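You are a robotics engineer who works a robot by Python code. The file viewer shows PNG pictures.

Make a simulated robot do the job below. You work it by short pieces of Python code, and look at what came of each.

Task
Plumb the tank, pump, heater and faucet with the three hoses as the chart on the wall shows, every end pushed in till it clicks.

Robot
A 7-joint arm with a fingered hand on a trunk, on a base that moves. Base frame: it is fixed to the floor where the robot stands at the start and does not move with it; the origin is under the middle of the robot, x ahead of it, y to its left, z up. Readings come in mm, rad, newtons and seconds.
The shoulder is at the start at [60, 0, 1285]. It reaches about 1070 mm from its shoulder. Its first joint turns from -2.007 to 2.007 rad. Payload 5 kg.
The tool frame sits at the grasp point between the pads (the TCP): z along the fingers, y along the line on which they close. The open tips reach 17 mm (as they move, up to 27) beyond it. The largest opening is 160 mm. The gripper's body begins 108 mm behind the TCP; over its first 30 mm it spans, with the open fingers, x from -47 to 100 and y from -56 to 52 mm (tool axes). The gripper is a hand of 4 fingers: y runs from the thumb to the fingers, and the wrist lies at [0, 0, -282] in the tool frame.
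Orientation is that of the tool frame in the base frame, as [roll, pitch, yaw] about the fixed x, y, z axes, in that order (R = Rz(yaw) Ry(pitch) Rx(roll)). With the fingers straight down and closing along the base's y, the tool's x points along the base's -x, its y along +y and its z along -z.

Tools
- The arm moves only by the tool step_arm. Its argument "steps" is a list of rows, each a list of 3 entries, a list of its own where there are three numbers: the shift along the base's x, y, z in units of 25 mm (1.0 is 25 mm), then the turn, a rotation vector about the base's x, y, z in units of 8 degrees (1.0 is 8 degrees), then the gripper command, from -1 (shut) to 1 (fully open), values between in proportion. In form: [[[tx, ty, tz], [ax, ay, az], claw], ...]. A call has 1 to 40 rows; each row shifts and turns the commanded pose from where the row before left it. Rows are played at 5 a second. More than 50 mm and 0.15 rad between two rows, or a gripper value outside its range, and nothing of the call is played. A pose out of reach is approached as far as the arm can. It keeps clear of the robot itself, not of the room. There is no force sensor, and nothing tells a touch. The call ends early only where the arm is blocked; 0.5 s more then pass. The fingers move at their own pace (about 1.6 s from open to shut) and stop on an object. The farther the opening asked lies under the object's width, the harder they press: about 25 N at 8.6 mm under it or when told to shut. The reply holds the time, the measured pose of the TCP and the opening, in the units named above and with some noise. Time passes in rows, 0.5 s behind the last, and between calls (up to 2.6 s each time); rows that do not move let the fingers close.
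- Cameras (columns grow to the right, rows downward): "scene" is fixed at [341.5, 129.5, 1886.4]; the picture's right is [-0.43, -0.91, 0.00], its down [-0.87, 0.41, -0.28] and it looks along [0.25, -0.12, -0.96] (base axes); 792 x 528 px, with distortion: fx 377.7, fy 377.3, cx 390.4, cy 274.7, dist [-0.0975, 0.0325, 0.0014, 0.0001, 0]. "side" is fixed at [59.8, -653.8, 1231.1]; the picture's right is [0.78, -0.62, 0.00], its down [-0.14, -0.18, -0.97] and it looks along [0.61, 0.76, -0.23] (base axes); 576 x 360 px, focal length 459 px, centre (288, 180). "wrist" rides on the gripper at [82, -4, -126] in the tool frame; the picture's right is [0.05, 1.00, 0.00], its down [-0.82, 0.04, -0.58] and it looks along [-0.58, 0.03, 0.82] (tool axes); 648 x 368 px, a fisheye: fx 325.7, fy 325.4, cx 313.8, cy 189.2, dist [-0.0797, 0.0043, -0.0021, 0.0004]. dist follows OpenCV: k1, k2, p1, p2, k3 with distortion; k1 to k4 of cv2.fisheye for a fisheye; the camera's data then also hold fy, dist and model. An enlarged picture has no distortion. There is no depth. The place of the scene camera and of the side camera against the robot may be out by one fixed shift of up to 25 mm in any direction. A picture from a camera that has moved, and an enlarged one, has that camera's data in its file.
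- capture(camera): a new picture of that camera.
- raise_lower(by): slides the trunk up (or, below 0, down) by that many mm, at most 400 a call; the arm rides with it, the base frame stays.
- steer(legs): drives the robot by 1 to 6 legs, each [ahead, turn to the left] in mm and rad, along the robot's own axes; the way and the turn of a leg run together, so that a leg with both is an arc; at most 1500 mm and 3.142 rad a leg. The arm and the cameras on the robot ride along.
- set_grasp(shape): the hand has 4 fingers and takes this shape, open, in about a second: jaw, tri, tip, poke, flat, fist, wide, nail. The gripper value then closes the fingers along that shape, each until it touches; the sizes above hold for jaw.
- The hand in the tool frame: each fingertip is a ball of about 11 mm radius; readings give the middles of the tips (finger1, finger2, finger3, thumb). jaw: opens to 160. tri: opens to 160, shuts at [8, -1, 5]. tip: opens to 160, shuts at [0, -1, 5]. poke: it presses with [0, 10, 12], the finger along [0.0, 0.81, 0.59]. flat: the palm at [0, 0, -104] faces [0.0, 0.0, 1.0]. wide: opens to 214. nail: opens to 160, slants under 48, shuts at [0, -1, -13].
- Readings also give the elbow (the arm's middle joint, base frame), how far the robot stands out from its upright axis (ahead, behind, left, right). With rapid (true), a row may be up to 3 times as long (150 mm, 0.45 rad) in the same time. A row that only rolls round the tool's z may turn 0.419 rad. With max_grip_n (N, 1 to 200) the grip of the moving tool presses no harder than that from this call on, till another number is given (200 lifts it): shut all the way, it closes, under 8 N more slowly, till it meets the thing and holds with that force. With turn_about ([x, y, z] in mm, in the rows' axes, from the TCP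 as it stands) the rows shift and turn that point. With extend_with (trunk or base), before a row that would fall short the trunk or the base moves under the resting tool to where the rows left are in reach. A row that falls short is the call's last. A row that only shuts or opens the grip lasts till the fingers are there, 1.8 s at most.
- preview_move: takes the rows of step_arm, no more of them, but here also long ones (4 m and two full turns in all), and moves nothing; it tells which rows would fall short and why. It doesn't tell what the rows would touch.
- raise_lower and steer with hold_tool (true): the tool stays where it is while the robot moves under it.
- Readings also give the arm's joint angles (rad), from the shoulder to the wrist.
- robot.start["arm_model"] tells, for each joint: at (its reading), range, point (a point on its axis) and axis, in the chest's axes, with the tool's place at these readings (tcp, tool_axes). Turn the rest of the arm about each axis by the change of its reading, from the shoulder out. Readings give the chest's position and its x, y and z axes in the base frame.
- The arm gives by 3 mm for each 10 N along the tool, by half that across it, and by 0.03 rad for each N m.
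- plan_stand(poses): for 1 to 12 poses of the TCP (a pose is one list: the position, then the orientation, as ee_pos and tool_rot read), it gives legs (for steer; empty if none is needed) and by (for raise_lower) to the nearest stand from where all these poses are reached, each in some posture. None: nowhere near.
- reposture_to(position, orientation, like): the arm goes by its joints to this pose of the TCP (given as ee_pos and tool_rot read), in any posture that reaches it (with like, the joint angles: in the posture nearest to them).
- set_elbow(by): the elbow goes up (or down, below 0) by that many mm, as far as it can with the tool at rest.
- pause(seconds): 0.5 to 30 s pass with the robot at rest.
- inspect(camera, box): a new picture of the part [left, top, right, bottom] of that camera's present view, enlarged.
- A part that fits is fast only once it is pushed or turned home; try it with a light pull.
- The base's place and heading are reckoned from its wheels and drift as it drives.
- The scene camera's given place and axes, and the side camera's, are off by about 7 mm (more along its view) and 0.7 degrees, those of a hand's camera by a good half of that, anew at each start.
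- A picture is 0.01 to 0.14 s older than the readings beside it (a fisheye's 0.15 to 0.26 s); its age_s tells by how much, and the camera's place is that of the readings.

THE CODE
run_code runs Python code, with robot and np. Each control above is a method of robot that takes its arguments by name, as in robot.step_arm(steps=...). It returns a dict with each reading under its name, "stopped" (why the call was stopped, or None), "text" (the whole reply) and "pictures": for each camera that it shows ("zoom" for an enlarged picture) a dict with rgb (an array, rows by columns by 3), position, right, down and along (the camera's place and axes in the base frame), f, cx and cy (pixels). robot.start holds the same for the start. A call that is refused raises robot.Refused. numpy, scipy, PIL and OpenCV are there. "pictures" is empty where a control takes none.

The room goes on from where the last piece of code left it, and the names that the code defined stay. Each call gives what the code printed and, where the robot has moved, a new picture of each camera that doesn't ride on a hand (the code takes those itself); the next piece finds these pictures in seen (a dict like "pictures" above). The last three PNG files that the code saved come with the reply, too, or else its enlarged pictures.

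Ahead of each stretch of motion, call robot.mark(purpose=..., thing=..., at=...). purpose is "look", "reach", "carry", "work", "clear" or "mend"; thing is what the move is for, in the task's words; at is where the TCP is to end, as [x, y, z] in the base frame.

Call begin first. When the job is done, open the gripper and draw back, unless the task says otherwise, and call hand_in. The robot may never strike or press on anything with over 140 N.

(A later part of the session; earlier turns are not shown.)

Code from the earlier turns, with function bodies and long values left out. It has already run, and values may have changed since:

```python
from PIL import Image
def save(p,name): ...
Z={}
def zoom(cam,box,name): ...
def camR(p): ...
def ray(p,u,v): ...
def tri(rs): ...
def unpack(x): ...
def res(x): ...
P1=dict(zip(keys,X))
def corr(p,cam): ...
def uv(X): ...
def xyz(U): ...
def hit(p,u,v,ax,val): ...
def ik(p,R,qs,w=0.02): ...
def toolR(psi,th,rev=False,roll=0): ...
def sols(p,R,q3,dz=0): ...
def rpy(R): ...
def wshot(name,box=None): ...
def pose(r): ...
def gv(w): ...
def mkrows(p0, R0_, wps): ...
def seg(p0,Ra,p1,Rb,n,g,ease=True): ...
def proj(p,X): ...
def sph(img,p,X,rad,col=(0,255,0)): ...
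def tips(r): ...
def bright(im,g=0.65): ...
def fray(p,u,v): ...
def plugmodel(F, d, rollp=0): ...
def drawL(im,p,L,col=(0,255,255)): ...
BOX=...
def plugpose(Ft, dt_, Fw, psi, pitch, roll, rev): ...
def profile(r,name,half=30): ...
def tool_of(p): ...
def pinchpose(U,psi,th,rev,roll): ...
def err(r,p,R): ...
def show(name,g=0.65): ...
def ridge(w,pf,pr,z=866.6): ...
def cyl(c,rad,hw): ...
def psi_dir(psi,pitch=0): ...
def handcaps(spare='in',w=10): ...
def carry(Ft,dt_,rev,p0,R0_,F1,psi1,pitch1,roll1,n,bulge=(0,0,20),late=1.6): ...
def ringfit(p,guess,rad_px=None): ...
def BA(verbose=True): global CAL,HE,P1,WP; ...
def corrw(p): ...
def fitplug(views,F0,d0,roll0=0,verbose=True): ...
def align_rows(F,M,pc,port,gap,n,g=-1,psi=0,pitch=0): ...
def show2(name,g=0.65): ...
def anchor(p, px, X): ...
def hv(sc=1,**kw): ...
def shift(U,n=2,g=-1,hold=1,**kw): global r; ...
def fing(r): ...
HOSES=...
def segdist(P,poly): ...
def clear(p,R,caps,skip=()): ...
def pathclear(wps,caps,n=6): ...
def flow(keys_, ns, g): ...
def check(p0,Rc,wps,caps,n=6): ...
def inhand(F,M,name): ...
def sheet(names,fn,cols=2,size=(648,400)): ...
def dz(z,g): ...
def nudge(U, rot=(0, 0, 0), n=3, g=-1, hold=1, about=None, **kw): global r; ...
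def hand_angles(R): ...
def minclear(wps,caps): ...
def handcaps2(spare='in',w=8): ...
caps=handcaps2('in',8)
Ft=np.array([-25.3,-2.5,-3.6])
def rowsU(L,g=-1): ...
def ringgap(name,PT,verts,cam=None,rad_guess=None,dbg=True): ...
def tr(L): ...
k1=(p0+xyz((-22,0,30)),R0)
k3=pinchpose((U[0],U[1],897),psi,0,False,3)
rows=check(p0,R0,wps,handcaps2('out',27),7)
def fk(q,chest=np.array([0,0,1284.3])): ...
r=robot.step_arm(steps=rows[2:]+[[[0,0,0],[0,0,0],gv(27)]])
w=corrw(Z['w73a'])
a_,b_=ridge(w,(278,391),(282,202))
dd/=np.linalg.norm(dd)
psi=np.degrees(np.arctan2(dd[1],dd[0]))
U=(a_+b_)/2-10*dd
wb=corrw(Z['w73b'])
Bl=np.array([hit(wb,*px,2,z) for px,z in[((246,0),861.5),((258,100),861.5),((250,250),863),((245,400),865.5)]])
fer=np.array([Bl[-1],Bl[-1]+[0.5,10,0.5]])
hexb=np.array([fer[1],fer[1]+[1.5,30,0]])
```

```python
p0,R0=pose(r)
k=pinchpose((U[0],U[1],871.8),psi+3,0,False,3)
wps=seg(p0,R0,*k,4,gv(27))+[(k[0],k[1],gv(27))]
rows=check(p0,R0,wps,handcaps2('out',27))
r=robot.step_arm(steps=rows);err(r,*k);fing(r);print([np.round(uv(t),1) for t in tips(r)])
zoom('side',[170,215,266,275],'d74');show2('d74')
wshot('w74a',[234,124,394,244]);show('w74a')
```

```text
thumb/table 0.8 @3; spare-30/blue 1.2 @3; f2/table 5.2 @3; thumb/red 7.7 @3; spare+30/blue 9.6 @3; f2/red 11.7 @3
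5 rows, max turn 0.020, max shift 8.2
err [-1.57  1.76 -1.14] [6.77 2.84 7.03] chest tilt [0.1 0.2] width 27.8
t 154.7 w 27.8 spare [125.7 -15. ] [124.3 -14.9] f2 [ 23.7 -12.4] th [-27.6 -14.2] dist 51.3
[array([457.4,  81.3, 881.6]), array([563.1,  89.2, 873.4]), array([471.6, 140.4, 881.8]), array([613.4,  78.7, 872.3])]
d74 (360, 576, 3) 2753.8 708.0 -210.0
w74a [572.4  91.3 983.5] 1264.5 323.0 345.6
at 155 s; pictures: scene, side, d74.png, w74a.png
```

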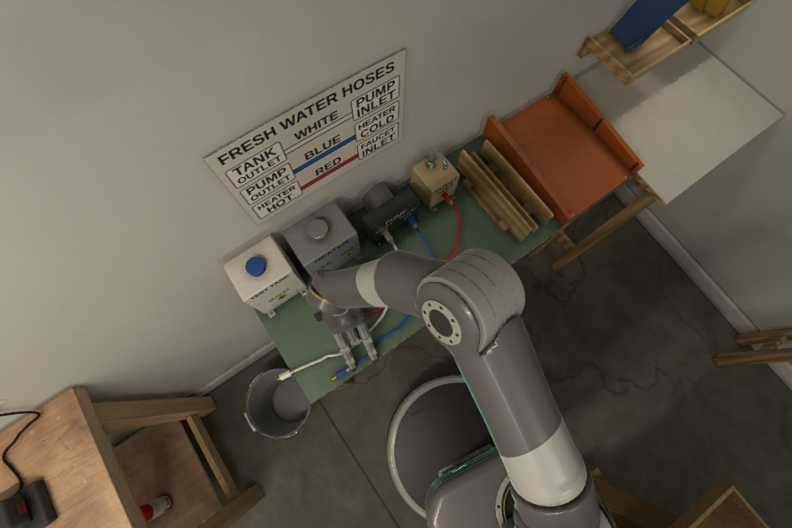

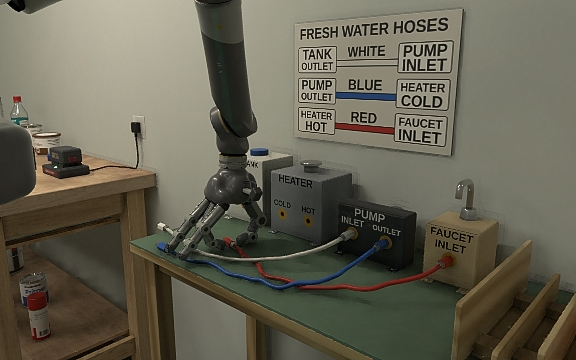

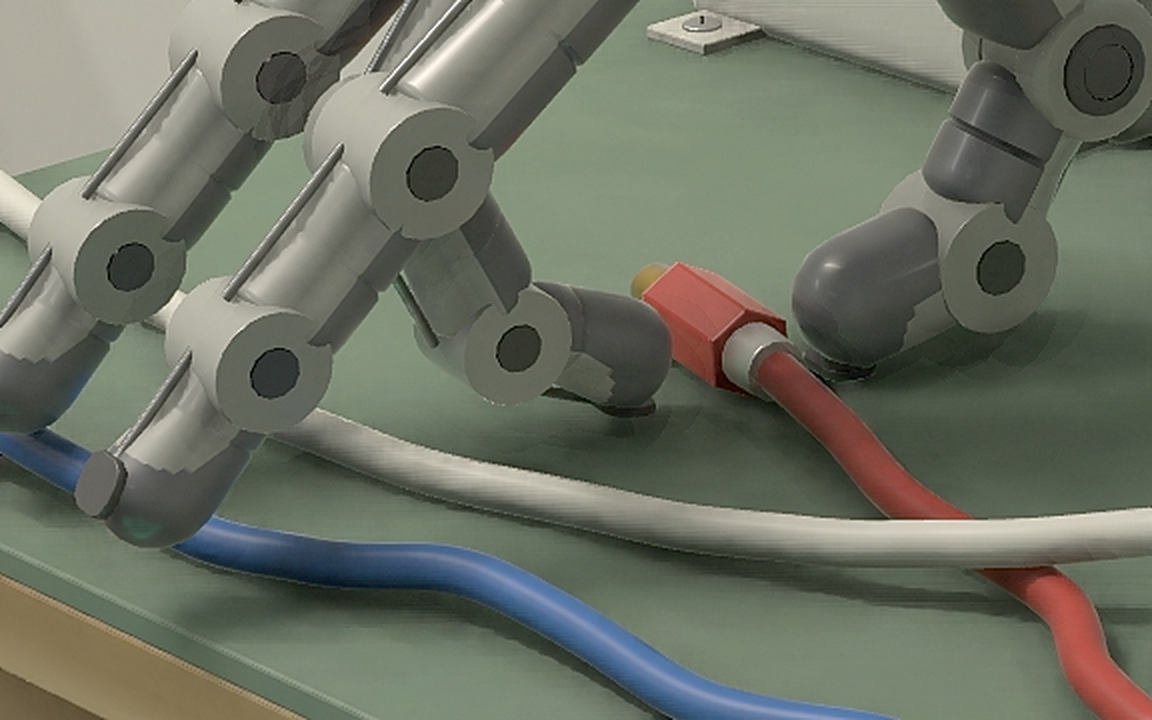

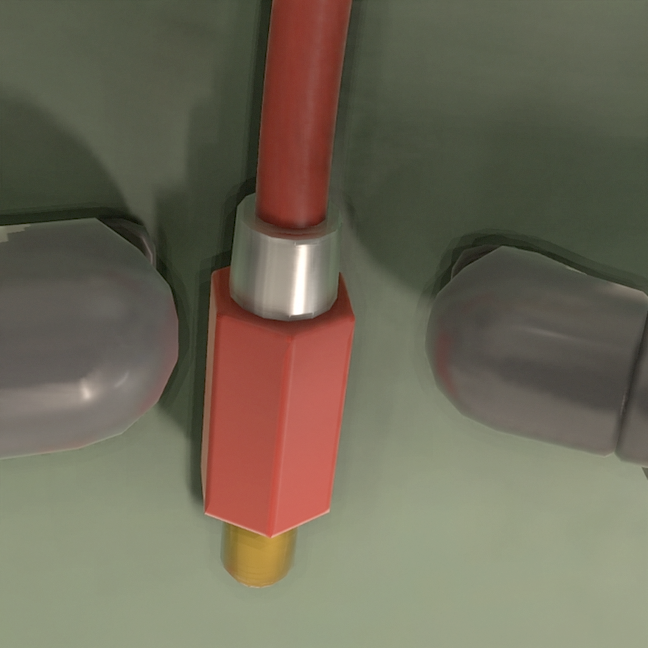

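```python
p0,R0=pose(r);adj=-R0[:,0]*2.2-R0[:,1]*1.5;adj[2]=-1.5
robot.mark(purpose='carry',thing='red hose, left plug',at=xyz((695,-17,907)).tolist())
r=robot.step_arm(steps=[[(adj/25).tolist(),[0,0,0],gv(27)],dz(0,gv(27)),dz(0,-1),dz(5,-1),dz(8,-1),dz(8,-1),dz(8,-1),dz(8,-1)],max_grip_n=8);fing(r);print(uv(r['ee_pos']))
zoom('side',[200,210,264,250],'d75');show2('d75')
wshot('w75a',[234,124,394,244]);show('w75a')
```

```text
t 157.7 w 0.0 spare [124.2 -13.7] [125.1 -15.2] f2 [  7.7 -11.1] th [-12.  -12.8] dist 19.7
[588.37  85.21 896.9 ]
d75 (360, 576, 3) 4130.6 792.0 -270.0
w75a [ 574.4   94.4 1021.9] 1264.5 323.0 345.6
at 158 s; pictures: scene, side, d75.png, w75a.png
```

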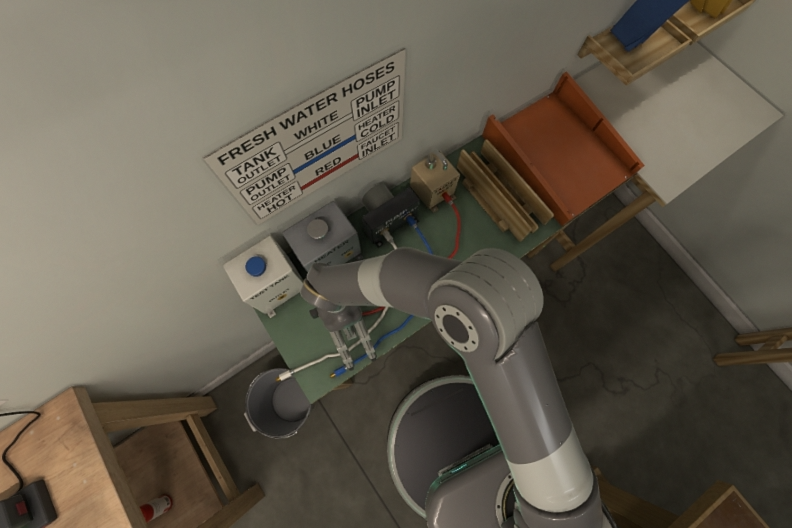

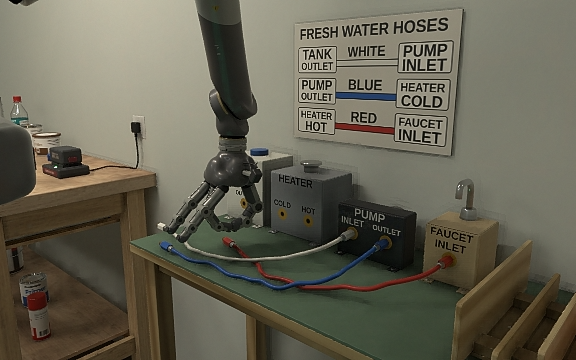

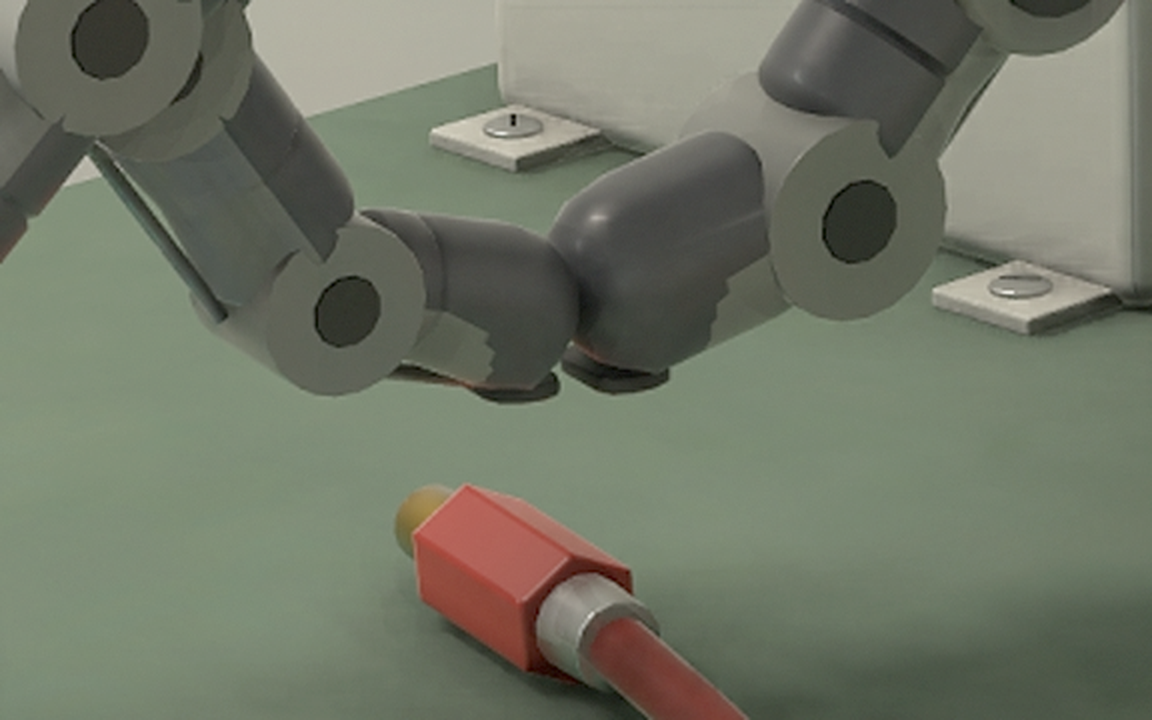

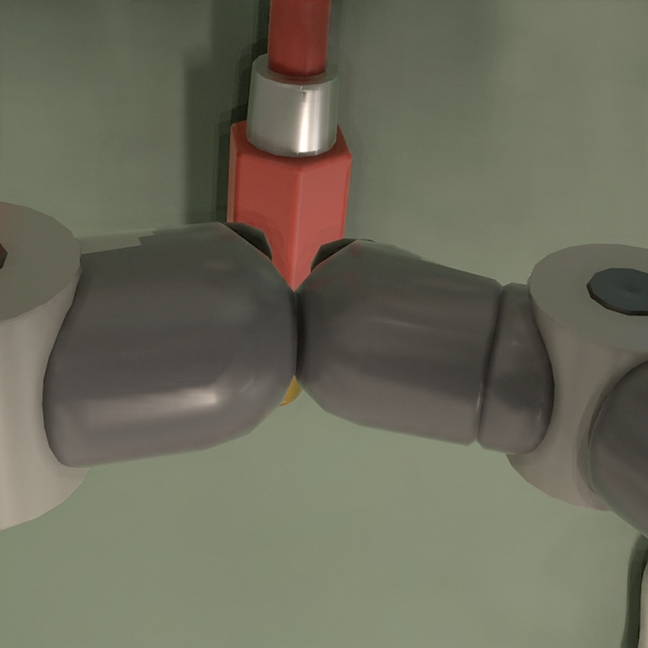

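```python
d=corr(Z['d74'],'side');ridge(d,(680/2,263/2),(742/2,310/2))
d=corr(Z['drL'],'side');ridge(d,(349/2,212/2),(484/2,310/2))
d=corr(Z['d75'],'side');ridge(d,(468/2,485/2),(570/2,558/2))
w=corrw(Z['w74a']);ridge(w,(272,537),(292,337))
w=corrw(Z['w75a']);print(hit(w,302,168,2,875.8),hit(w,294,285,2,875.8))
print(r['text'])
zoom('side',[150,225,230,275],'d75b');show2('d75b')
```

```text
front [596.75 107.11] rear [588.26  79.47] len 28.9 psi 72.9
front [596.9  107.74] rear [588.41  78.53] len 30.4 psi 73.8
front [595.62 108.09] rear [587.33  78.95] len 30.3 psi 74.1
front [595.42 107.1 ] rear [587.9   78.58] len 29.5 psi 75.2
[587.59  81.87 875.8 ] [591.81  99.69 875.8 ]
time_s: 157.7
ee_pos: [567.7, 176.5, 896.9]
tool_rot: [3.085, 0.006, -1.627]
gripper_width: 0.0
shape: nail
fingertips: [[30.7, 124.2, -13.7], [0.1, 7.7, -11.1], [-30.0, 125.1, -15.2], [0.5, -12.0, -12.8]]
joint angles: [0.03, 0.944, 0.454, 1.749, -0.787, 0.745, -2.515]
elbow: [395.0, 4.6, 1481.8]
joints allow a turn about the tool's z of: [6.283, -0.698]
trunk travel left (down, up): [-894.0, 96.0]
robot x, y, heading: [2.1, 0.7, -0.002]
stands out: [652.0, 302.0, 345.0, 345.0]
chest position: [0.5, -0.0, 1285.4]
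chest axes: [[1.0, 0.0, -0.0001], [0.0, 1.0, -0.0001], [0.0001, 0.0001, 1.0]]
d75b (360, 576, 3) 3304.5 993.6 -324.0
at 158 s; pictures: d75b.png
```

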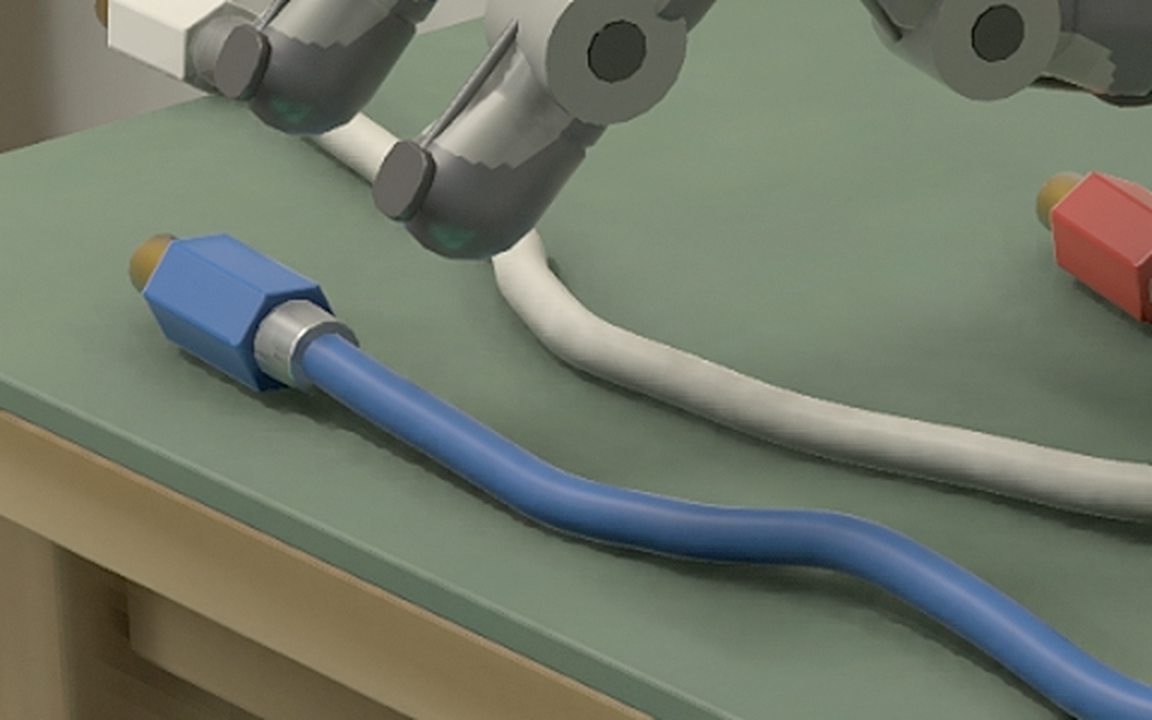

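```python
p0,R0=pose(r)
U=np.array([588.6,84.3]);psi=78.5
k=pinchpose((U[0],U[1],871),psi,0,False,5.5)
robot.mark(purpose='mend',thing='red hose, left plug',at=k[0].tolist())
wps=seg(p0,R0,*k,5,gv(27))+[(k[0],k[1],gv(27))]
rows=check(p0,R0,wps,handcaps2('out',27))
r=robot.step_arm(steps=rows);err(r,*k);fing(r);print([np.round(uv(t),1) for t in tips(r)])
zoom('side',[160,215,266,281],'d76');show2('d76')
wshot('w76a',[234,124,394,244]);show('w76a')
```

```text
thumb/table -2.3 @4; f2/table 5.4 @4; spare-30/blue 5.9 @4; thumb/red 8.0 @4; f2/red 12.0 @4; spare+30/blue 13.2 @4
6 rows, max turn 0.011, max shift 9.4
err [-0.85  0.54  0.5 ] [-2.88 -9.   -6.09] chest tilt [-0.1  0.1] width 26.6
t 159.1 w 26.6 spare [124.6 -15. ] [125.1 -15.2] f2 [ 24.7 -11.5] th [-25.8 -14.1] dist 50.5
[array([460. ,  81.6, 886.3]), array([563.1,  89.9, 874.2]), array([471.7, 139.9, 886.5]), array([612.6,  79.6, 872.4])]
d76 (360, 576, 3) 2494.0 695.5 -189.5
w76a [576.6  93.4 984.4] 1264.5 323.0 345.6
at 159 s; pictures: scene, side, d76.png, w76a.png
```

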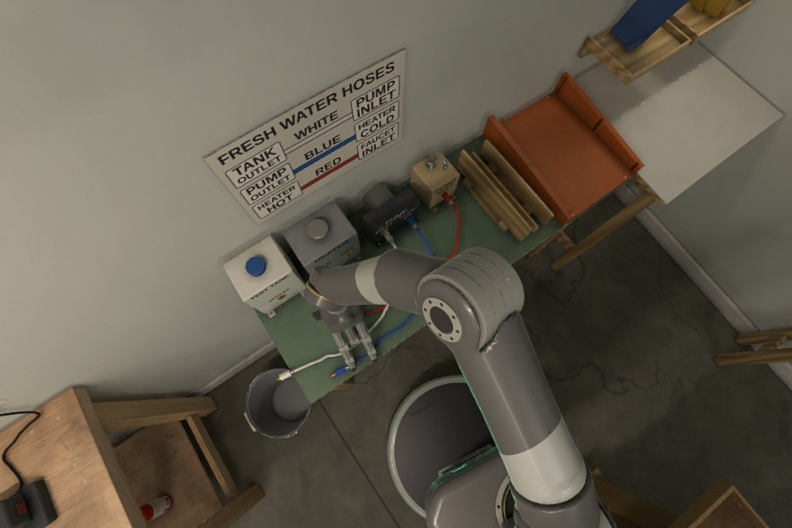

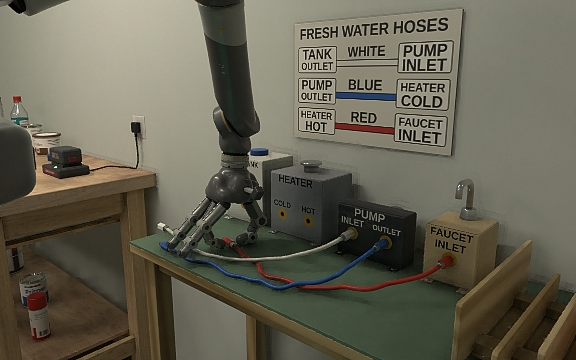

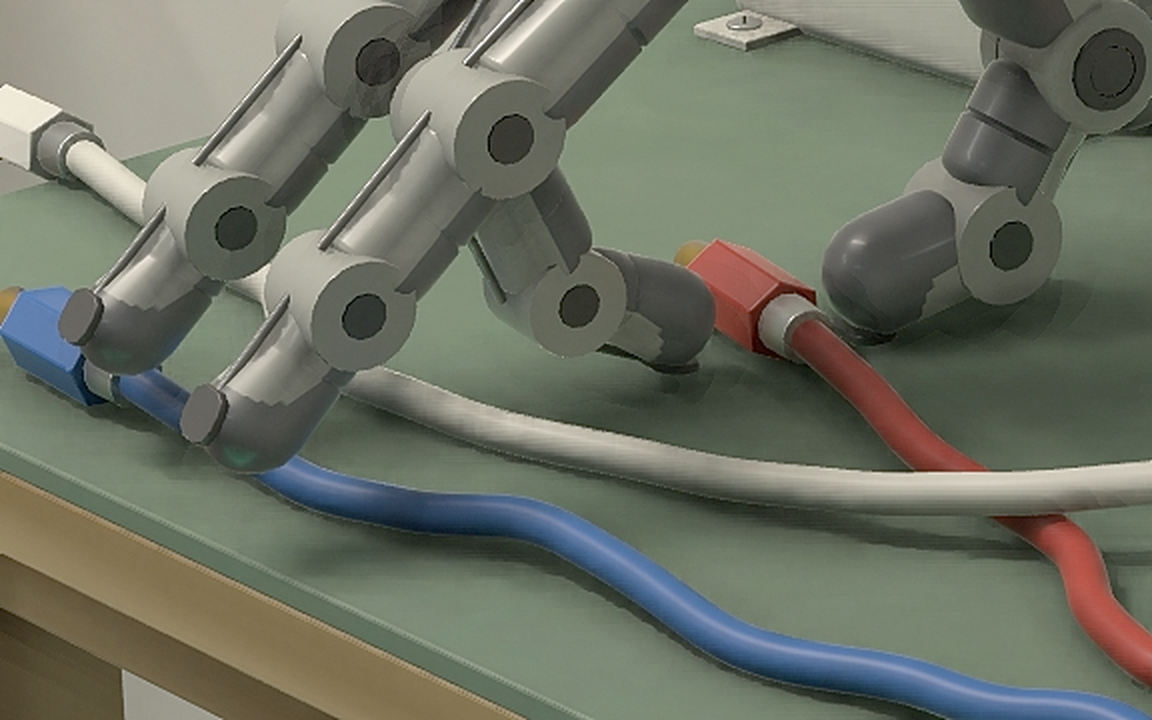

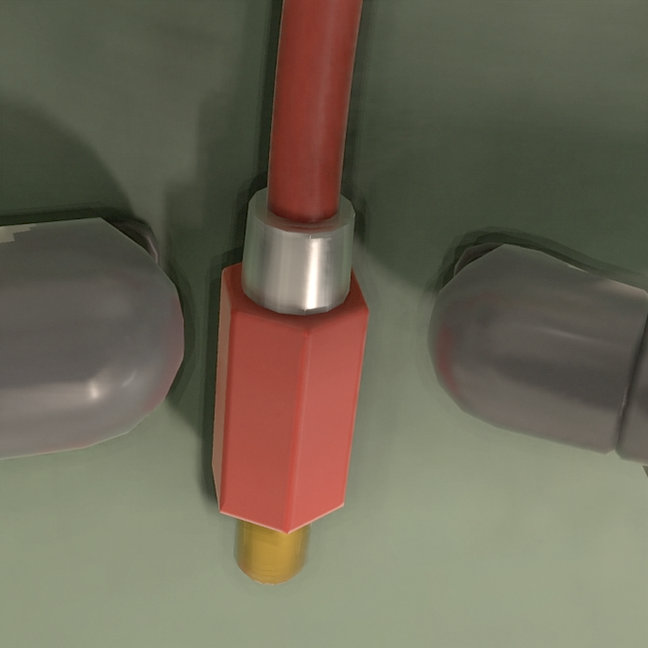

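```python
p0,R0=pose(r);adj=-R0[:,0]*4.2-R0[:,1]*0.8;adj[2]=-2.3
r=robot.step_arm(steps=[[(adj/50).tolist(),[0,0,0],gv(27)]]*2);print(uv(pose(r)[0]-p0),np.array(r['chest axes'])[2][:2]*1000,[np.round(uv(t),1) for t in tips(r)])
zoom('side',[200,220,264,260],'d77');show2('d77')
wshot('w77a',[234,124,394,244]);show('w77a')
```

```text
[ 1.32  3.84 -0.8 ] [-0.2 -0.1] [array([461.2,  85.7, 884.9]), array([564.4,  93.8, 873.3]), array([473. , 143.9, 885.1]), array([613.6,  83.3, 873.1])]
d77 (360, 576, 3) 4130.6 792.0 -360.0
w77a [578.5  96.6 982.6] 1264.5 323.0 345.6
at 160 s; pictures: scene, side, d77.png, w77a.png
```

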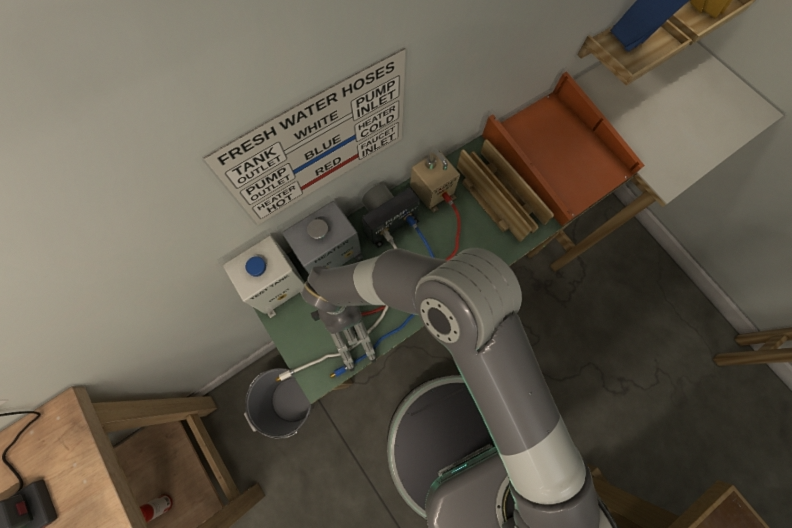

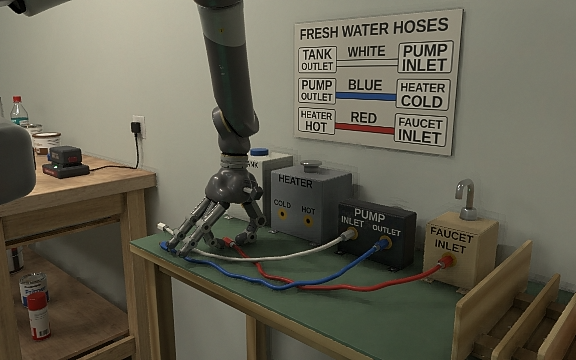

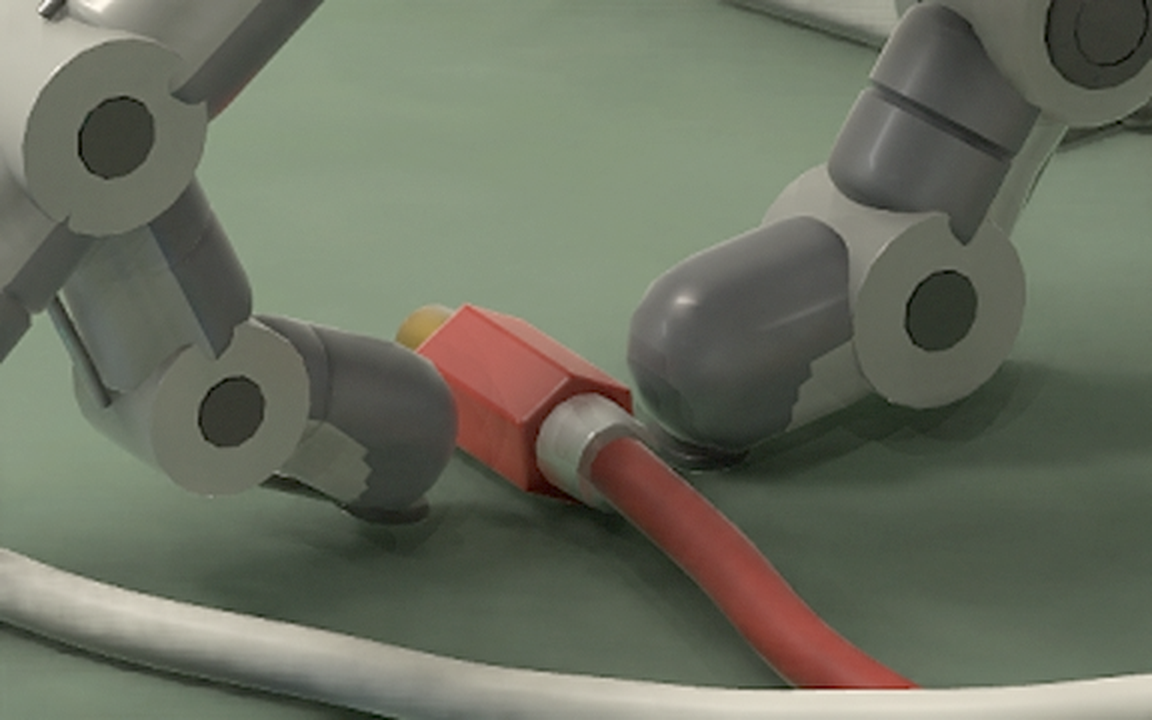

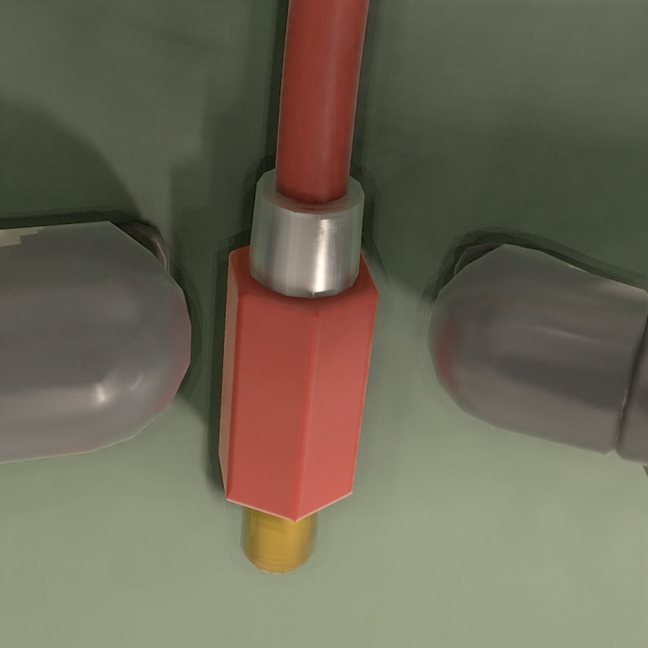

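```python
robot.mark(purpose='carry',thing='red hose, left plug',at=xyz((695,-17,907)).tolist())
r=robot.step_arm(steps=[dz(z,-1) for z in(0.3,0.3,0.4,2,3,4,6,8,8,5)],max_grip_n=10);fing(r);print(uv(r['ee_pos']))
zoom('side',[200,210,264,250],'d78');show2('d78')
wshot('w78a',[234,124,394,244]);show('w78a')
```

```text
t 163.1 w 6.8 spare [97.4  3.5] [103.2   0.5] f2 [ 12.9 -10.8] th [-17.7 -14.4] dist 30.6
[587.62  88.16 894.  ]
d78 (360, 576, 3) 4130.6 792.0 -270.0
w78a [ 579.6   97.2 1018.3] 1264.5 323.0 345.6
at 163 s; pictures: scene, side, d78.png, w78a.png
```

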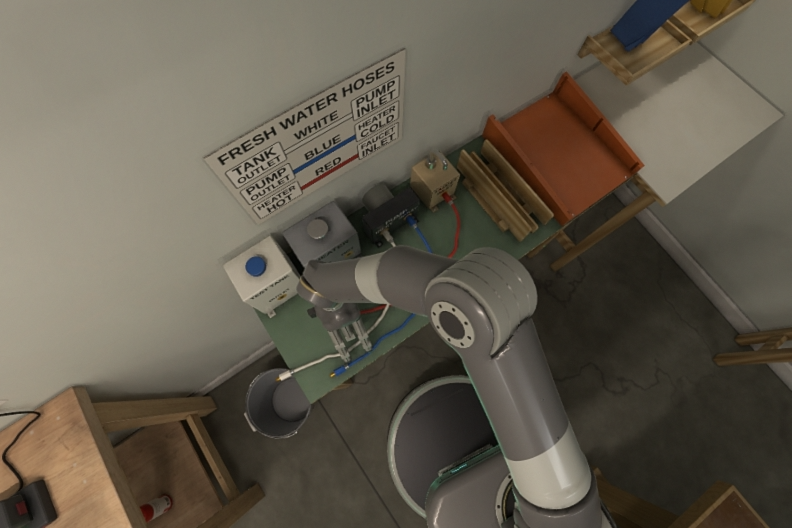

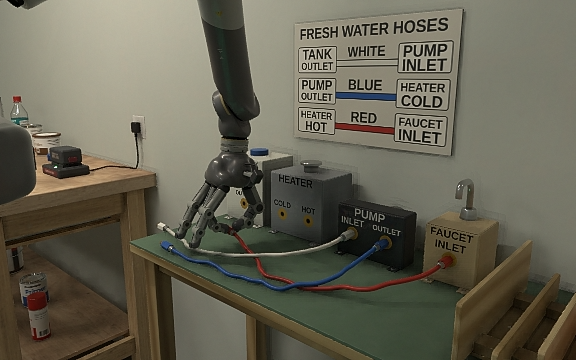

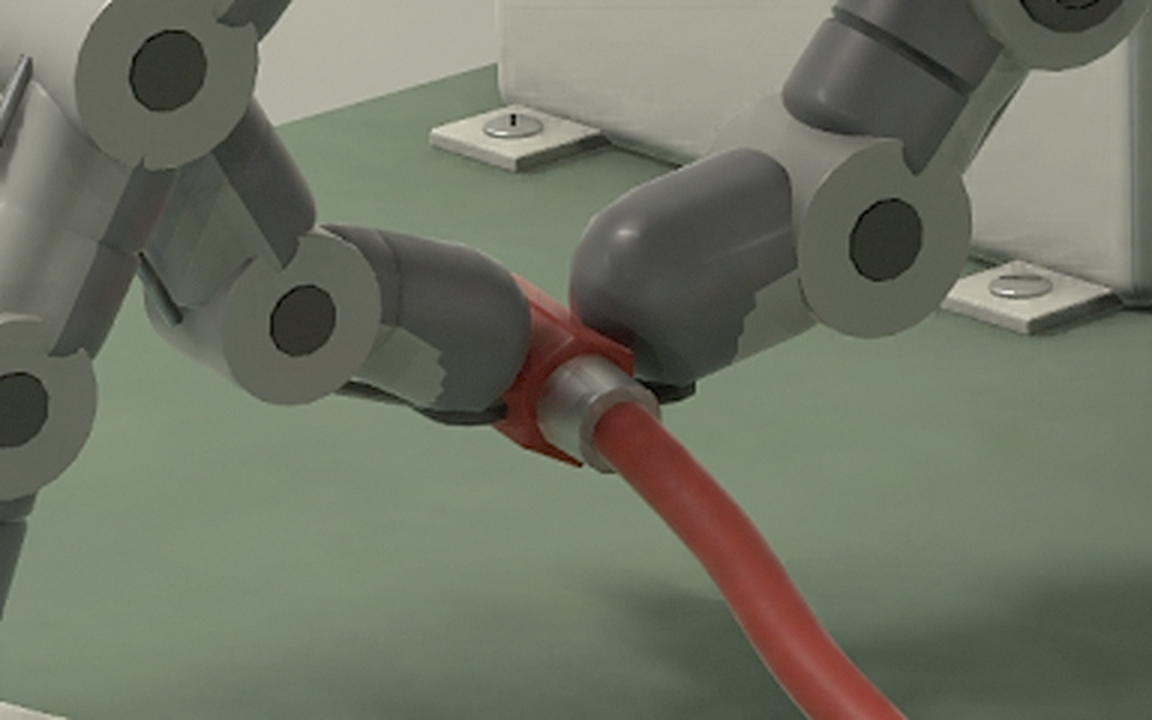

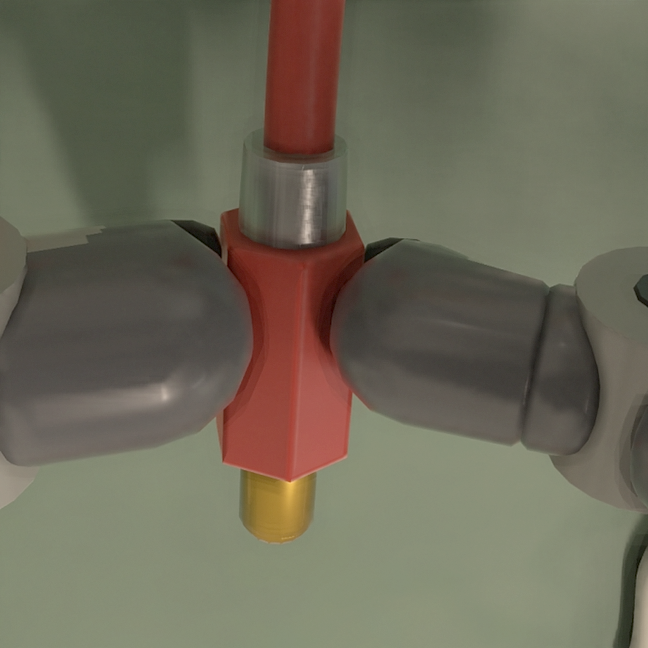

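```python
w=corrw(Z['w78a']);d=corr(Z['d78'],'side');p0,R0=pose(r)
Lw=hv(fT=(290,481),fUL=(347,455),fUR=(223,461),rT=(302,260))
Ld=hv(sc=2,rT=(577,337),rUR=(632,350),rD=(582,466),rDL=(530,447))
F,M=fitplug([(w,Lw),(d,Ld)],p0+R0@Ft,-R0[:,0]);pc,Rc,Ftm,dtm=inhand(F,M,'w78a');hand_angles(Rc)
Ft=np.array([-23.5,-1.8,-3.4]);dt_=np.array([-1,0.0,-0.06]);dt_/=np.linalg.norm(dt_)
PO=P1['hot'];port=uv(PO)
BOX['caps']=((772,830),(0,45),(857,1030));BOX['tcap']=((765,825),(168,225),(857,1045))
dA=corr(Z['d73'],'side');dB=corr(Z['dA'],'side');sA=corr(Z['s72'],'scene')
print('heater cap',hit(sA,287,67,2,1025),hit(sA,263,67,2,1025),'tank cap',hit(sA,140,155,2,1042),hit(sA,116,155,2,1042))
for psi,pitch,roll in[(6,6,0),(6,8,0),(8,8,0),(8,8,-6),(8,8,6),(8,10,0),(10,8,0),(6,12,0)]:
    for depth in(7.5,):
        dirn=uv(psi_dir(psi,pitch));Fw=port+np.array([depth,0,0])-14*dirn
        p,R=plugpose(Ft,dt_,xyz(Fw),psi,pitch,roll,False)
        print(psi,pitch,roll,depth,end=': ');pathclear([(p,R,-1)],caps,5)
```

```text
F [595.56 106.95 897.35] tip [598.65 120.59 897.98] psi 77.2 pitch 2.6 roll -2.6 res [ 0.1  0.2  0.4  0.1 -0.3  0.   0.3  0.3  0.1 -0.8  0.7  0.   0.4  0.6 -0.6  0.6]
in tool [-20.88  -1.09  -3.17] [-1.   -0.01 -0.05] lean -2.8 skew -0.6 s 20.5 offset 8.9
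hand heading 78.1 lean -0.2 roll 5.3  y-axis yaw 78.1
heater cap [ 794.96   20.06 1025.  ] [ 809.83   41.41 1025.  ] tank cap [ 789.48  196.86 1042.  ] [ 803.67  217.32 1042.  ]
6 6 0 7.5: spare-30/heater -4.4 @0; palm/heater -2.2 @0; fin/heater 10.6 @0; thumb/heater 11.5 @0; fin/caps 13.5 @0
6 8 0 7.5: spare-30/heater -2.8 @0; palm/heater -1.0 @0; fin/heater 10.9 @0; thumb/heater 11.8 @0; fin/caps 16.8 @0
8 8 0 7.5: palm/heater -1.5 @0; spare-30/heater 0.2 @0; thumb/heater 10.6 @0; fin/heater 10.9 @0; thumb/pump 15.7 @0
8 8 -6 7.5: spare-30/heater -1.1 @0; palm/heater 1.2 @0; fin/caps 10.8 @0; fin/heater 10.9 @0; thumb/heater 11.0 @0
8 8 6 7.5: palm/heater -5.1 @0; spare-30/heater -0.4 @0; fin/heater 9.6 @0; thumb/heater 10.3 @0; thumb/pump 11.8 @0
8 10 0 7.5: palm/heater 0.0 @0; spare-30/heater 0.2 @0; thumb/heater 10.8 @0; fin/heater 11.1 @0; thumb/pump 16.7 @0
10 8 0 7.5: palm/heater -2.0 @0; spare-30/heater 1.7 @0; thumb/heater 9.5 @0; fin/heater 10.9 @0; thumb/pump 13.2 @0
6 12 0 7.5: spare-30/heater -3.5 @0; palm/heater 2.7 @0; fin/heater 11.2 @0; thumb/heater 12.2 @0; f2/heater 19.7 @0
at 163 s; pictures: none, as the robot has not moved
```

```python
BOX['caps']=((768,822),(-7,47),(857,1030));BOX['tcap']=((763,816),(170,224),(857,1045))
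Ft=np.array([-21.8,-1.5,-3.4]);dt_=np.array([-1,0.0,-0.05]);dt_/=np.linalg.norm(dt_)
psi,pitch,roll=8.5,7.5,-2
F1=port+np.array([-18,0,0])-14*uv(psi_dir(psi,pitch))
wps=carry(Ft,dt_,False,p0,R0,F1,psi,pitch,roll,16,bulge=(8,10,2),late=1.0)
HR=HOSES.pop('red')
rows=check(p0,R0,wps,caps,8)
for p,R,g in wps[::3]:print(np.round(uv(p+R@Ft)),np.round(uv(R@dt_),2))
pv=robot.preview_move(steps=rows)['text'];print(pv)
if minclear(wps,caps)>5 and pv.startswith('every'):
    r=robot.step_arm(steps=rows[:10],max_grip_n=20);fing(r)
    zoom('side',[220,205,340,280],'d79');show2('d79')
    wshot('w79a',[244,150,384,290]);show('w79a')
```

```text
fin/heater 12.2 @15; palm/heater 16.4 @15; spare+30/white 21.2 @5; spare+30/table 22.0 @15; spare-30/white 22.2 @2; spare+30/blue 23.8 @0; spare-30/heater 24.5 @15; spare-30/table 26.9 @15
16 rows, max turn 0.101, max shift 11.7
[598. 106. 898.] [0.25 0.97 0.05]
[619.  90. 900.] [0.43 0.9  0.06]
[647.  65. 903.] [0.66 0.75 0.08]
[672.  33. 904.] [0.84 0.53 0.1 ]
[691.   2. 905.] [0.95 0.3  0.12]
[702. -19. 905.] [0.98 0.15 0.13]
every row is in reach
fingertips at the last pose, as now bent (base frame): [[618.0, 170.0, 891.0], [670.0, 100.0, 911.0], [674.0, 193.0, 898.0], [679.0, 71.0, 916.0]]
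t 165.7 w 5.0 spare [94.6  5.5] [95.1  3.5] f2 [ 12.9 -10.8] th [-17.7 -14.4] dist 30.6
d79 (360, 576, 3) 2203.0 326.4 -120.0
w79a [ 581.6   63.4 1019.2] 1417.8 322.9 177.8
at 166 s; pictures: scene, side, d79.png, w79a.png
```

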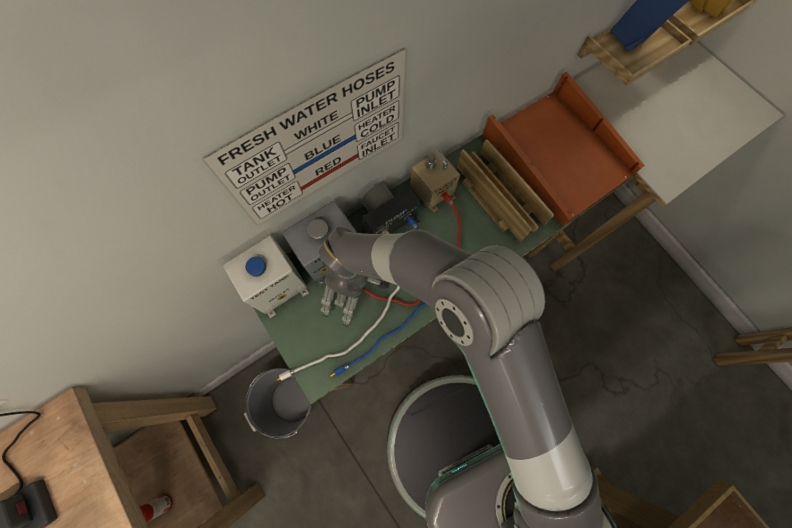

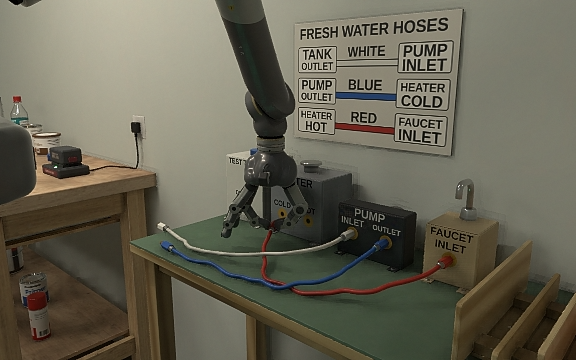

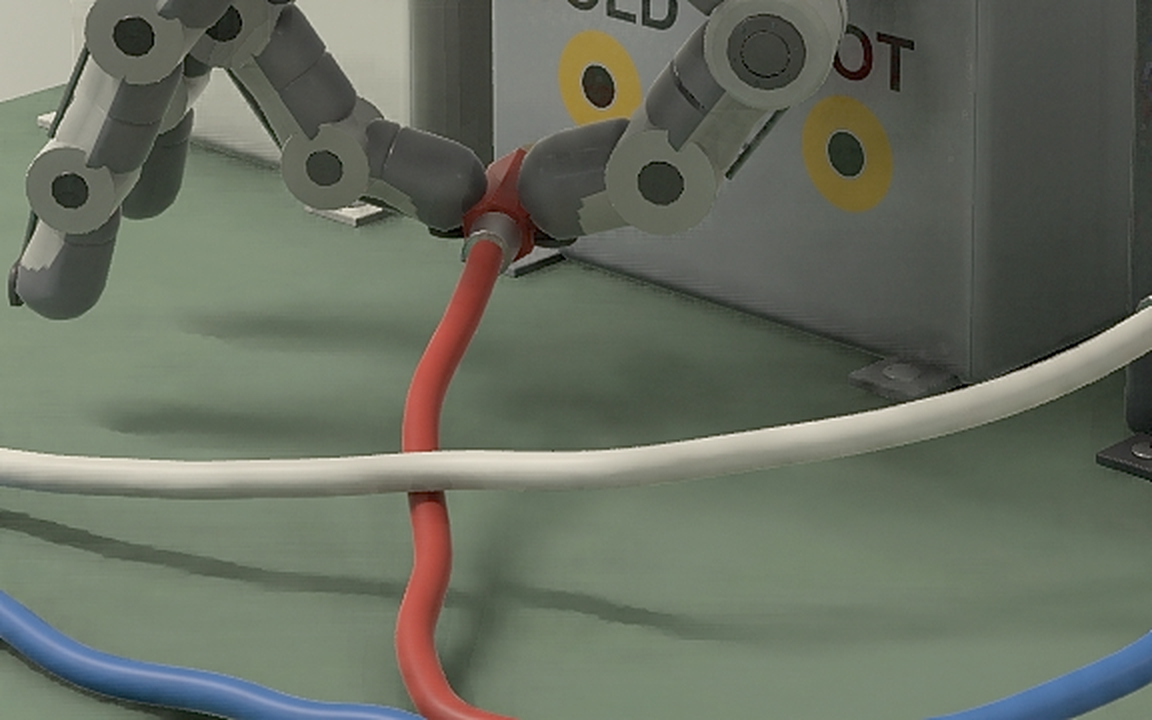

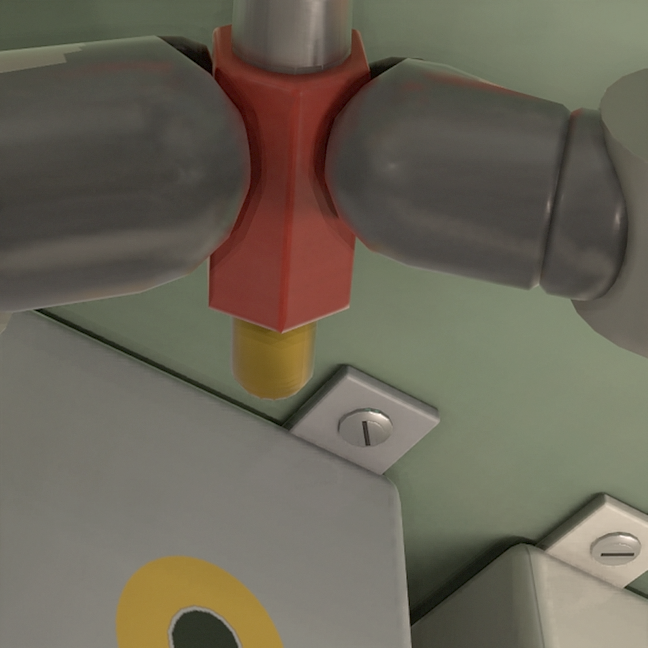

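```python
r=robot.step_arm(steps=rows[10:]+[[[0,0,0],[0,0,0],-1]]);err(r,*wps[-1][:2]);fing(r)
zoom('side',[278,208,326,238],'d80b');show2('d80b',0.6)
zoom('side',[255,140,365,240],'d80');show('d80',0.6)
wshot('w80a',[244,150,384,290]);show('w80a')
```

```text
err [1.07 2.42 0.84] [-0.85 -0.16  4.31] chest tilt [0.  0.3] width 4.9
t 167.3 w 4.9 spare [94.6  5.5] [95.1  3.5] f2 [ 12.9 -10.8] th [-17.7 -14.4] dist 30.6
d80b (360, 576, 3) 5507.5 120.0 -336.0
d80 (360, 576, 3) 1652.3 208.8 144.0
w80a [ 588.5   60.3 1018.9] 1417.8 322.9 177.8
at 167 s; pictures: scene, side, d80b.png, d80.png, w80a.png
```

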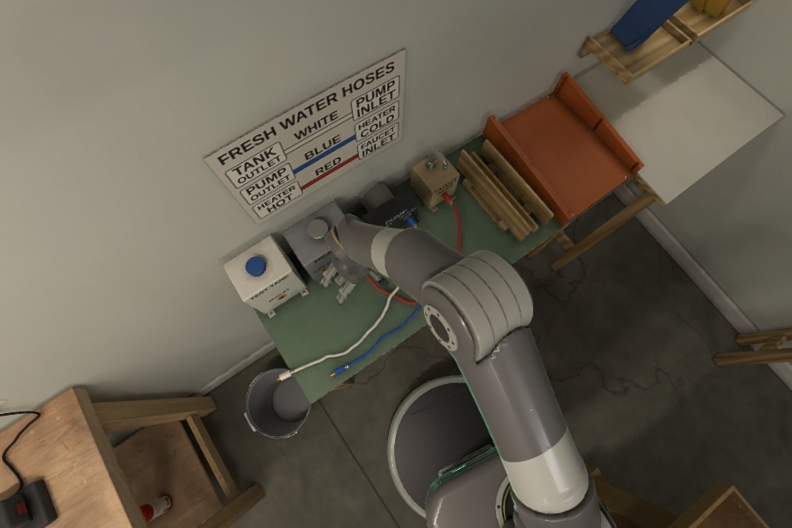

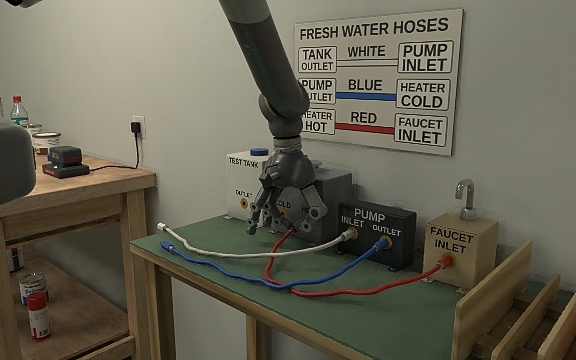

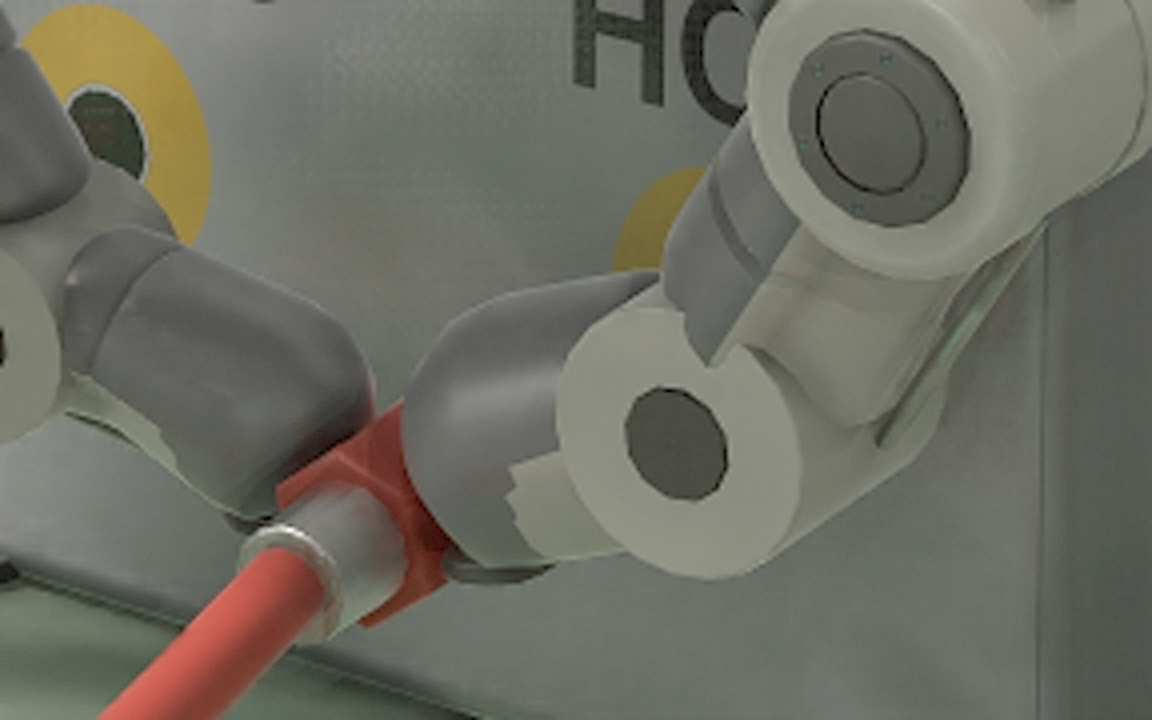

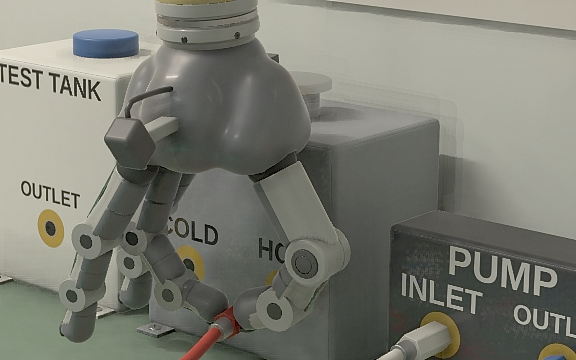

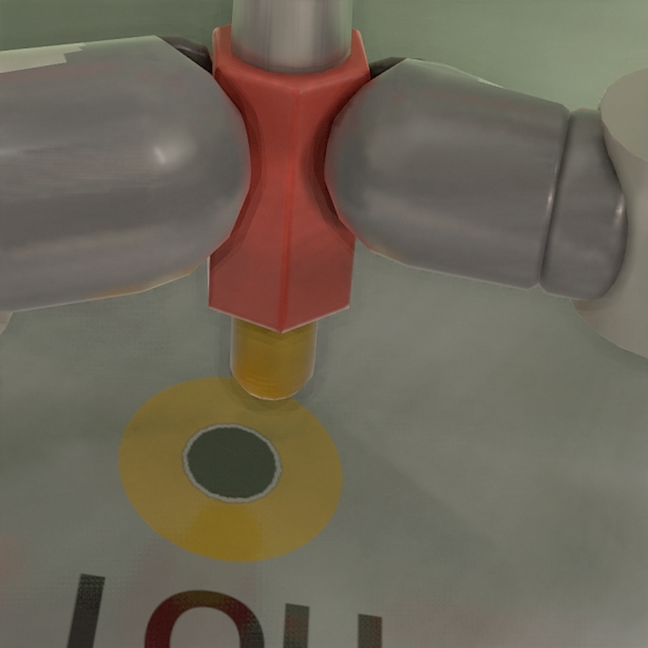

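```python
def sidecam(name,ref,px,X):
    q=corr(Z[name],'side');q['position']=anchor(corr(Z[ref],'side'),px,X)['position'];return q
w=anchor(corrw(Z['w80a']),(232,463),PO);d=sidecam('d80b','d79',(846/2,154/2),PO)
print(proj(d,P1['cold'])*2,proj(d,PO)*2)
p0,R0=pose(r)
Lw=hv(fT=(281,332),fUL=(350,305),fUR=(209,306),rT=(297,83))
Ld=hv(sc=2,rT=(338,452),rUL=(277,490),rUR=(398,487),rD=(367,627))
F,M=fitplug([(w,Lw),(d,Ld)],p0+R0@Ft,R0@dt_,-5);pc,Rc,Ft1,dt1=inhand(F,M,'w80a')
e=uv(F+14*M[:,0]-PO);print(e);hand_angles(Rc)
print('predicted from hand',uv(pc+Rc@(Ft+14*dt_)-PO))
```

```text
anchor shift [-0.03  1.09  0.1 ]
anchor shift [-0.09  0.13  0.05]
[104.74 143.68] [723.29 313.49]
F [703.11 -17.59 904.67] tip [716.82 -15.2  906.22] psi 9.9 pitch 6.3 roll -10.3 res [ 0.2  0.2 -0.2 -0.3 -0.4  0.6 -0.9  1.1 -1.3 -0.5 -1.3  0.3  0.9  0.7  0.   0.8]
in tool [-22.89  -0.41  -1.42] [-1.    0.02 -0.03] lean -1.7 skew 1.2 s 22.6 offset 10.3
[-16.5    1.94  -0.87]
hand heading 8.6 lean 4.7 roll -2.1  y-axis yaw 8.4
predicted from hand [-17.58   0.47   1.34]
at 167 s; pictures: none, as the robot has not moved
```

```python
def overlay(name,p,F,M,fn,sc=1,g=0.6):
    im=Image.fromarray(bright(Z[name]['rgb'],g));im=im.resize((im.width*sc,im.height*sc),Image.LANCZOS)
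    from PIL import ImageDraw
    dr=ImageDraw.Draw(im)
    def P(x,y,z): return tuple(proj(p,F+M@np.array([x,y,z]))*sc)
    for x in(0,-30): dr.line([P(x,9.24*np.sin(a),9.24*np.cos(a)) for a in np.deg2rad(np.arange(0,361,60))],fill=(0,255,0))
    for x,rad in((-40,6),(11.5,5),(14,3.3)): dr.line([P(x,rad*np.sin(a),rad*np.cos(a)) for a in np.deg2rad(np.arange(0,361,15))],fill=(0,255,255))
    im.save(fn)
Ld=hv(sc=2,rT=(338,450),rUL=(276,491),rD=(362,632))+[((-40,0,0),(290/2,583/2))]
F,M=fitplug([(w,Lw),(d,Ld)],p0+R0@Ft,R0@dt_,-5);pc,Rc,Ft1,dt1=inhand(F,M,'w80a')
e=uv(F+14*M[:,0]-PO);print(e)
overlay('d80b',d,F,M,'o1.png',2);overlay('w80a',w,F,M,'o2.png',1)
```

```text
F [703.61 -17.09 903.93] tip [717.32 -14.63 905.39] psi 10.2 pitch 6.0 roll -6.9 res [ 0.   0.1 -0.  -0.1 -0.2  0.3 -1.2  1.3 -0.7 -0.  -1.   0.1  0.1  0.6 -0.2  0.4]
in tool [-23.4    0.03  -0.65] [-1.    0.03 -0.02] lean -1.4 skew 1.5 s 23.2 offset 10.9
[-16.     2.51  -1.7 ]
at 167 s; pictures: o1.png, o2.png
```

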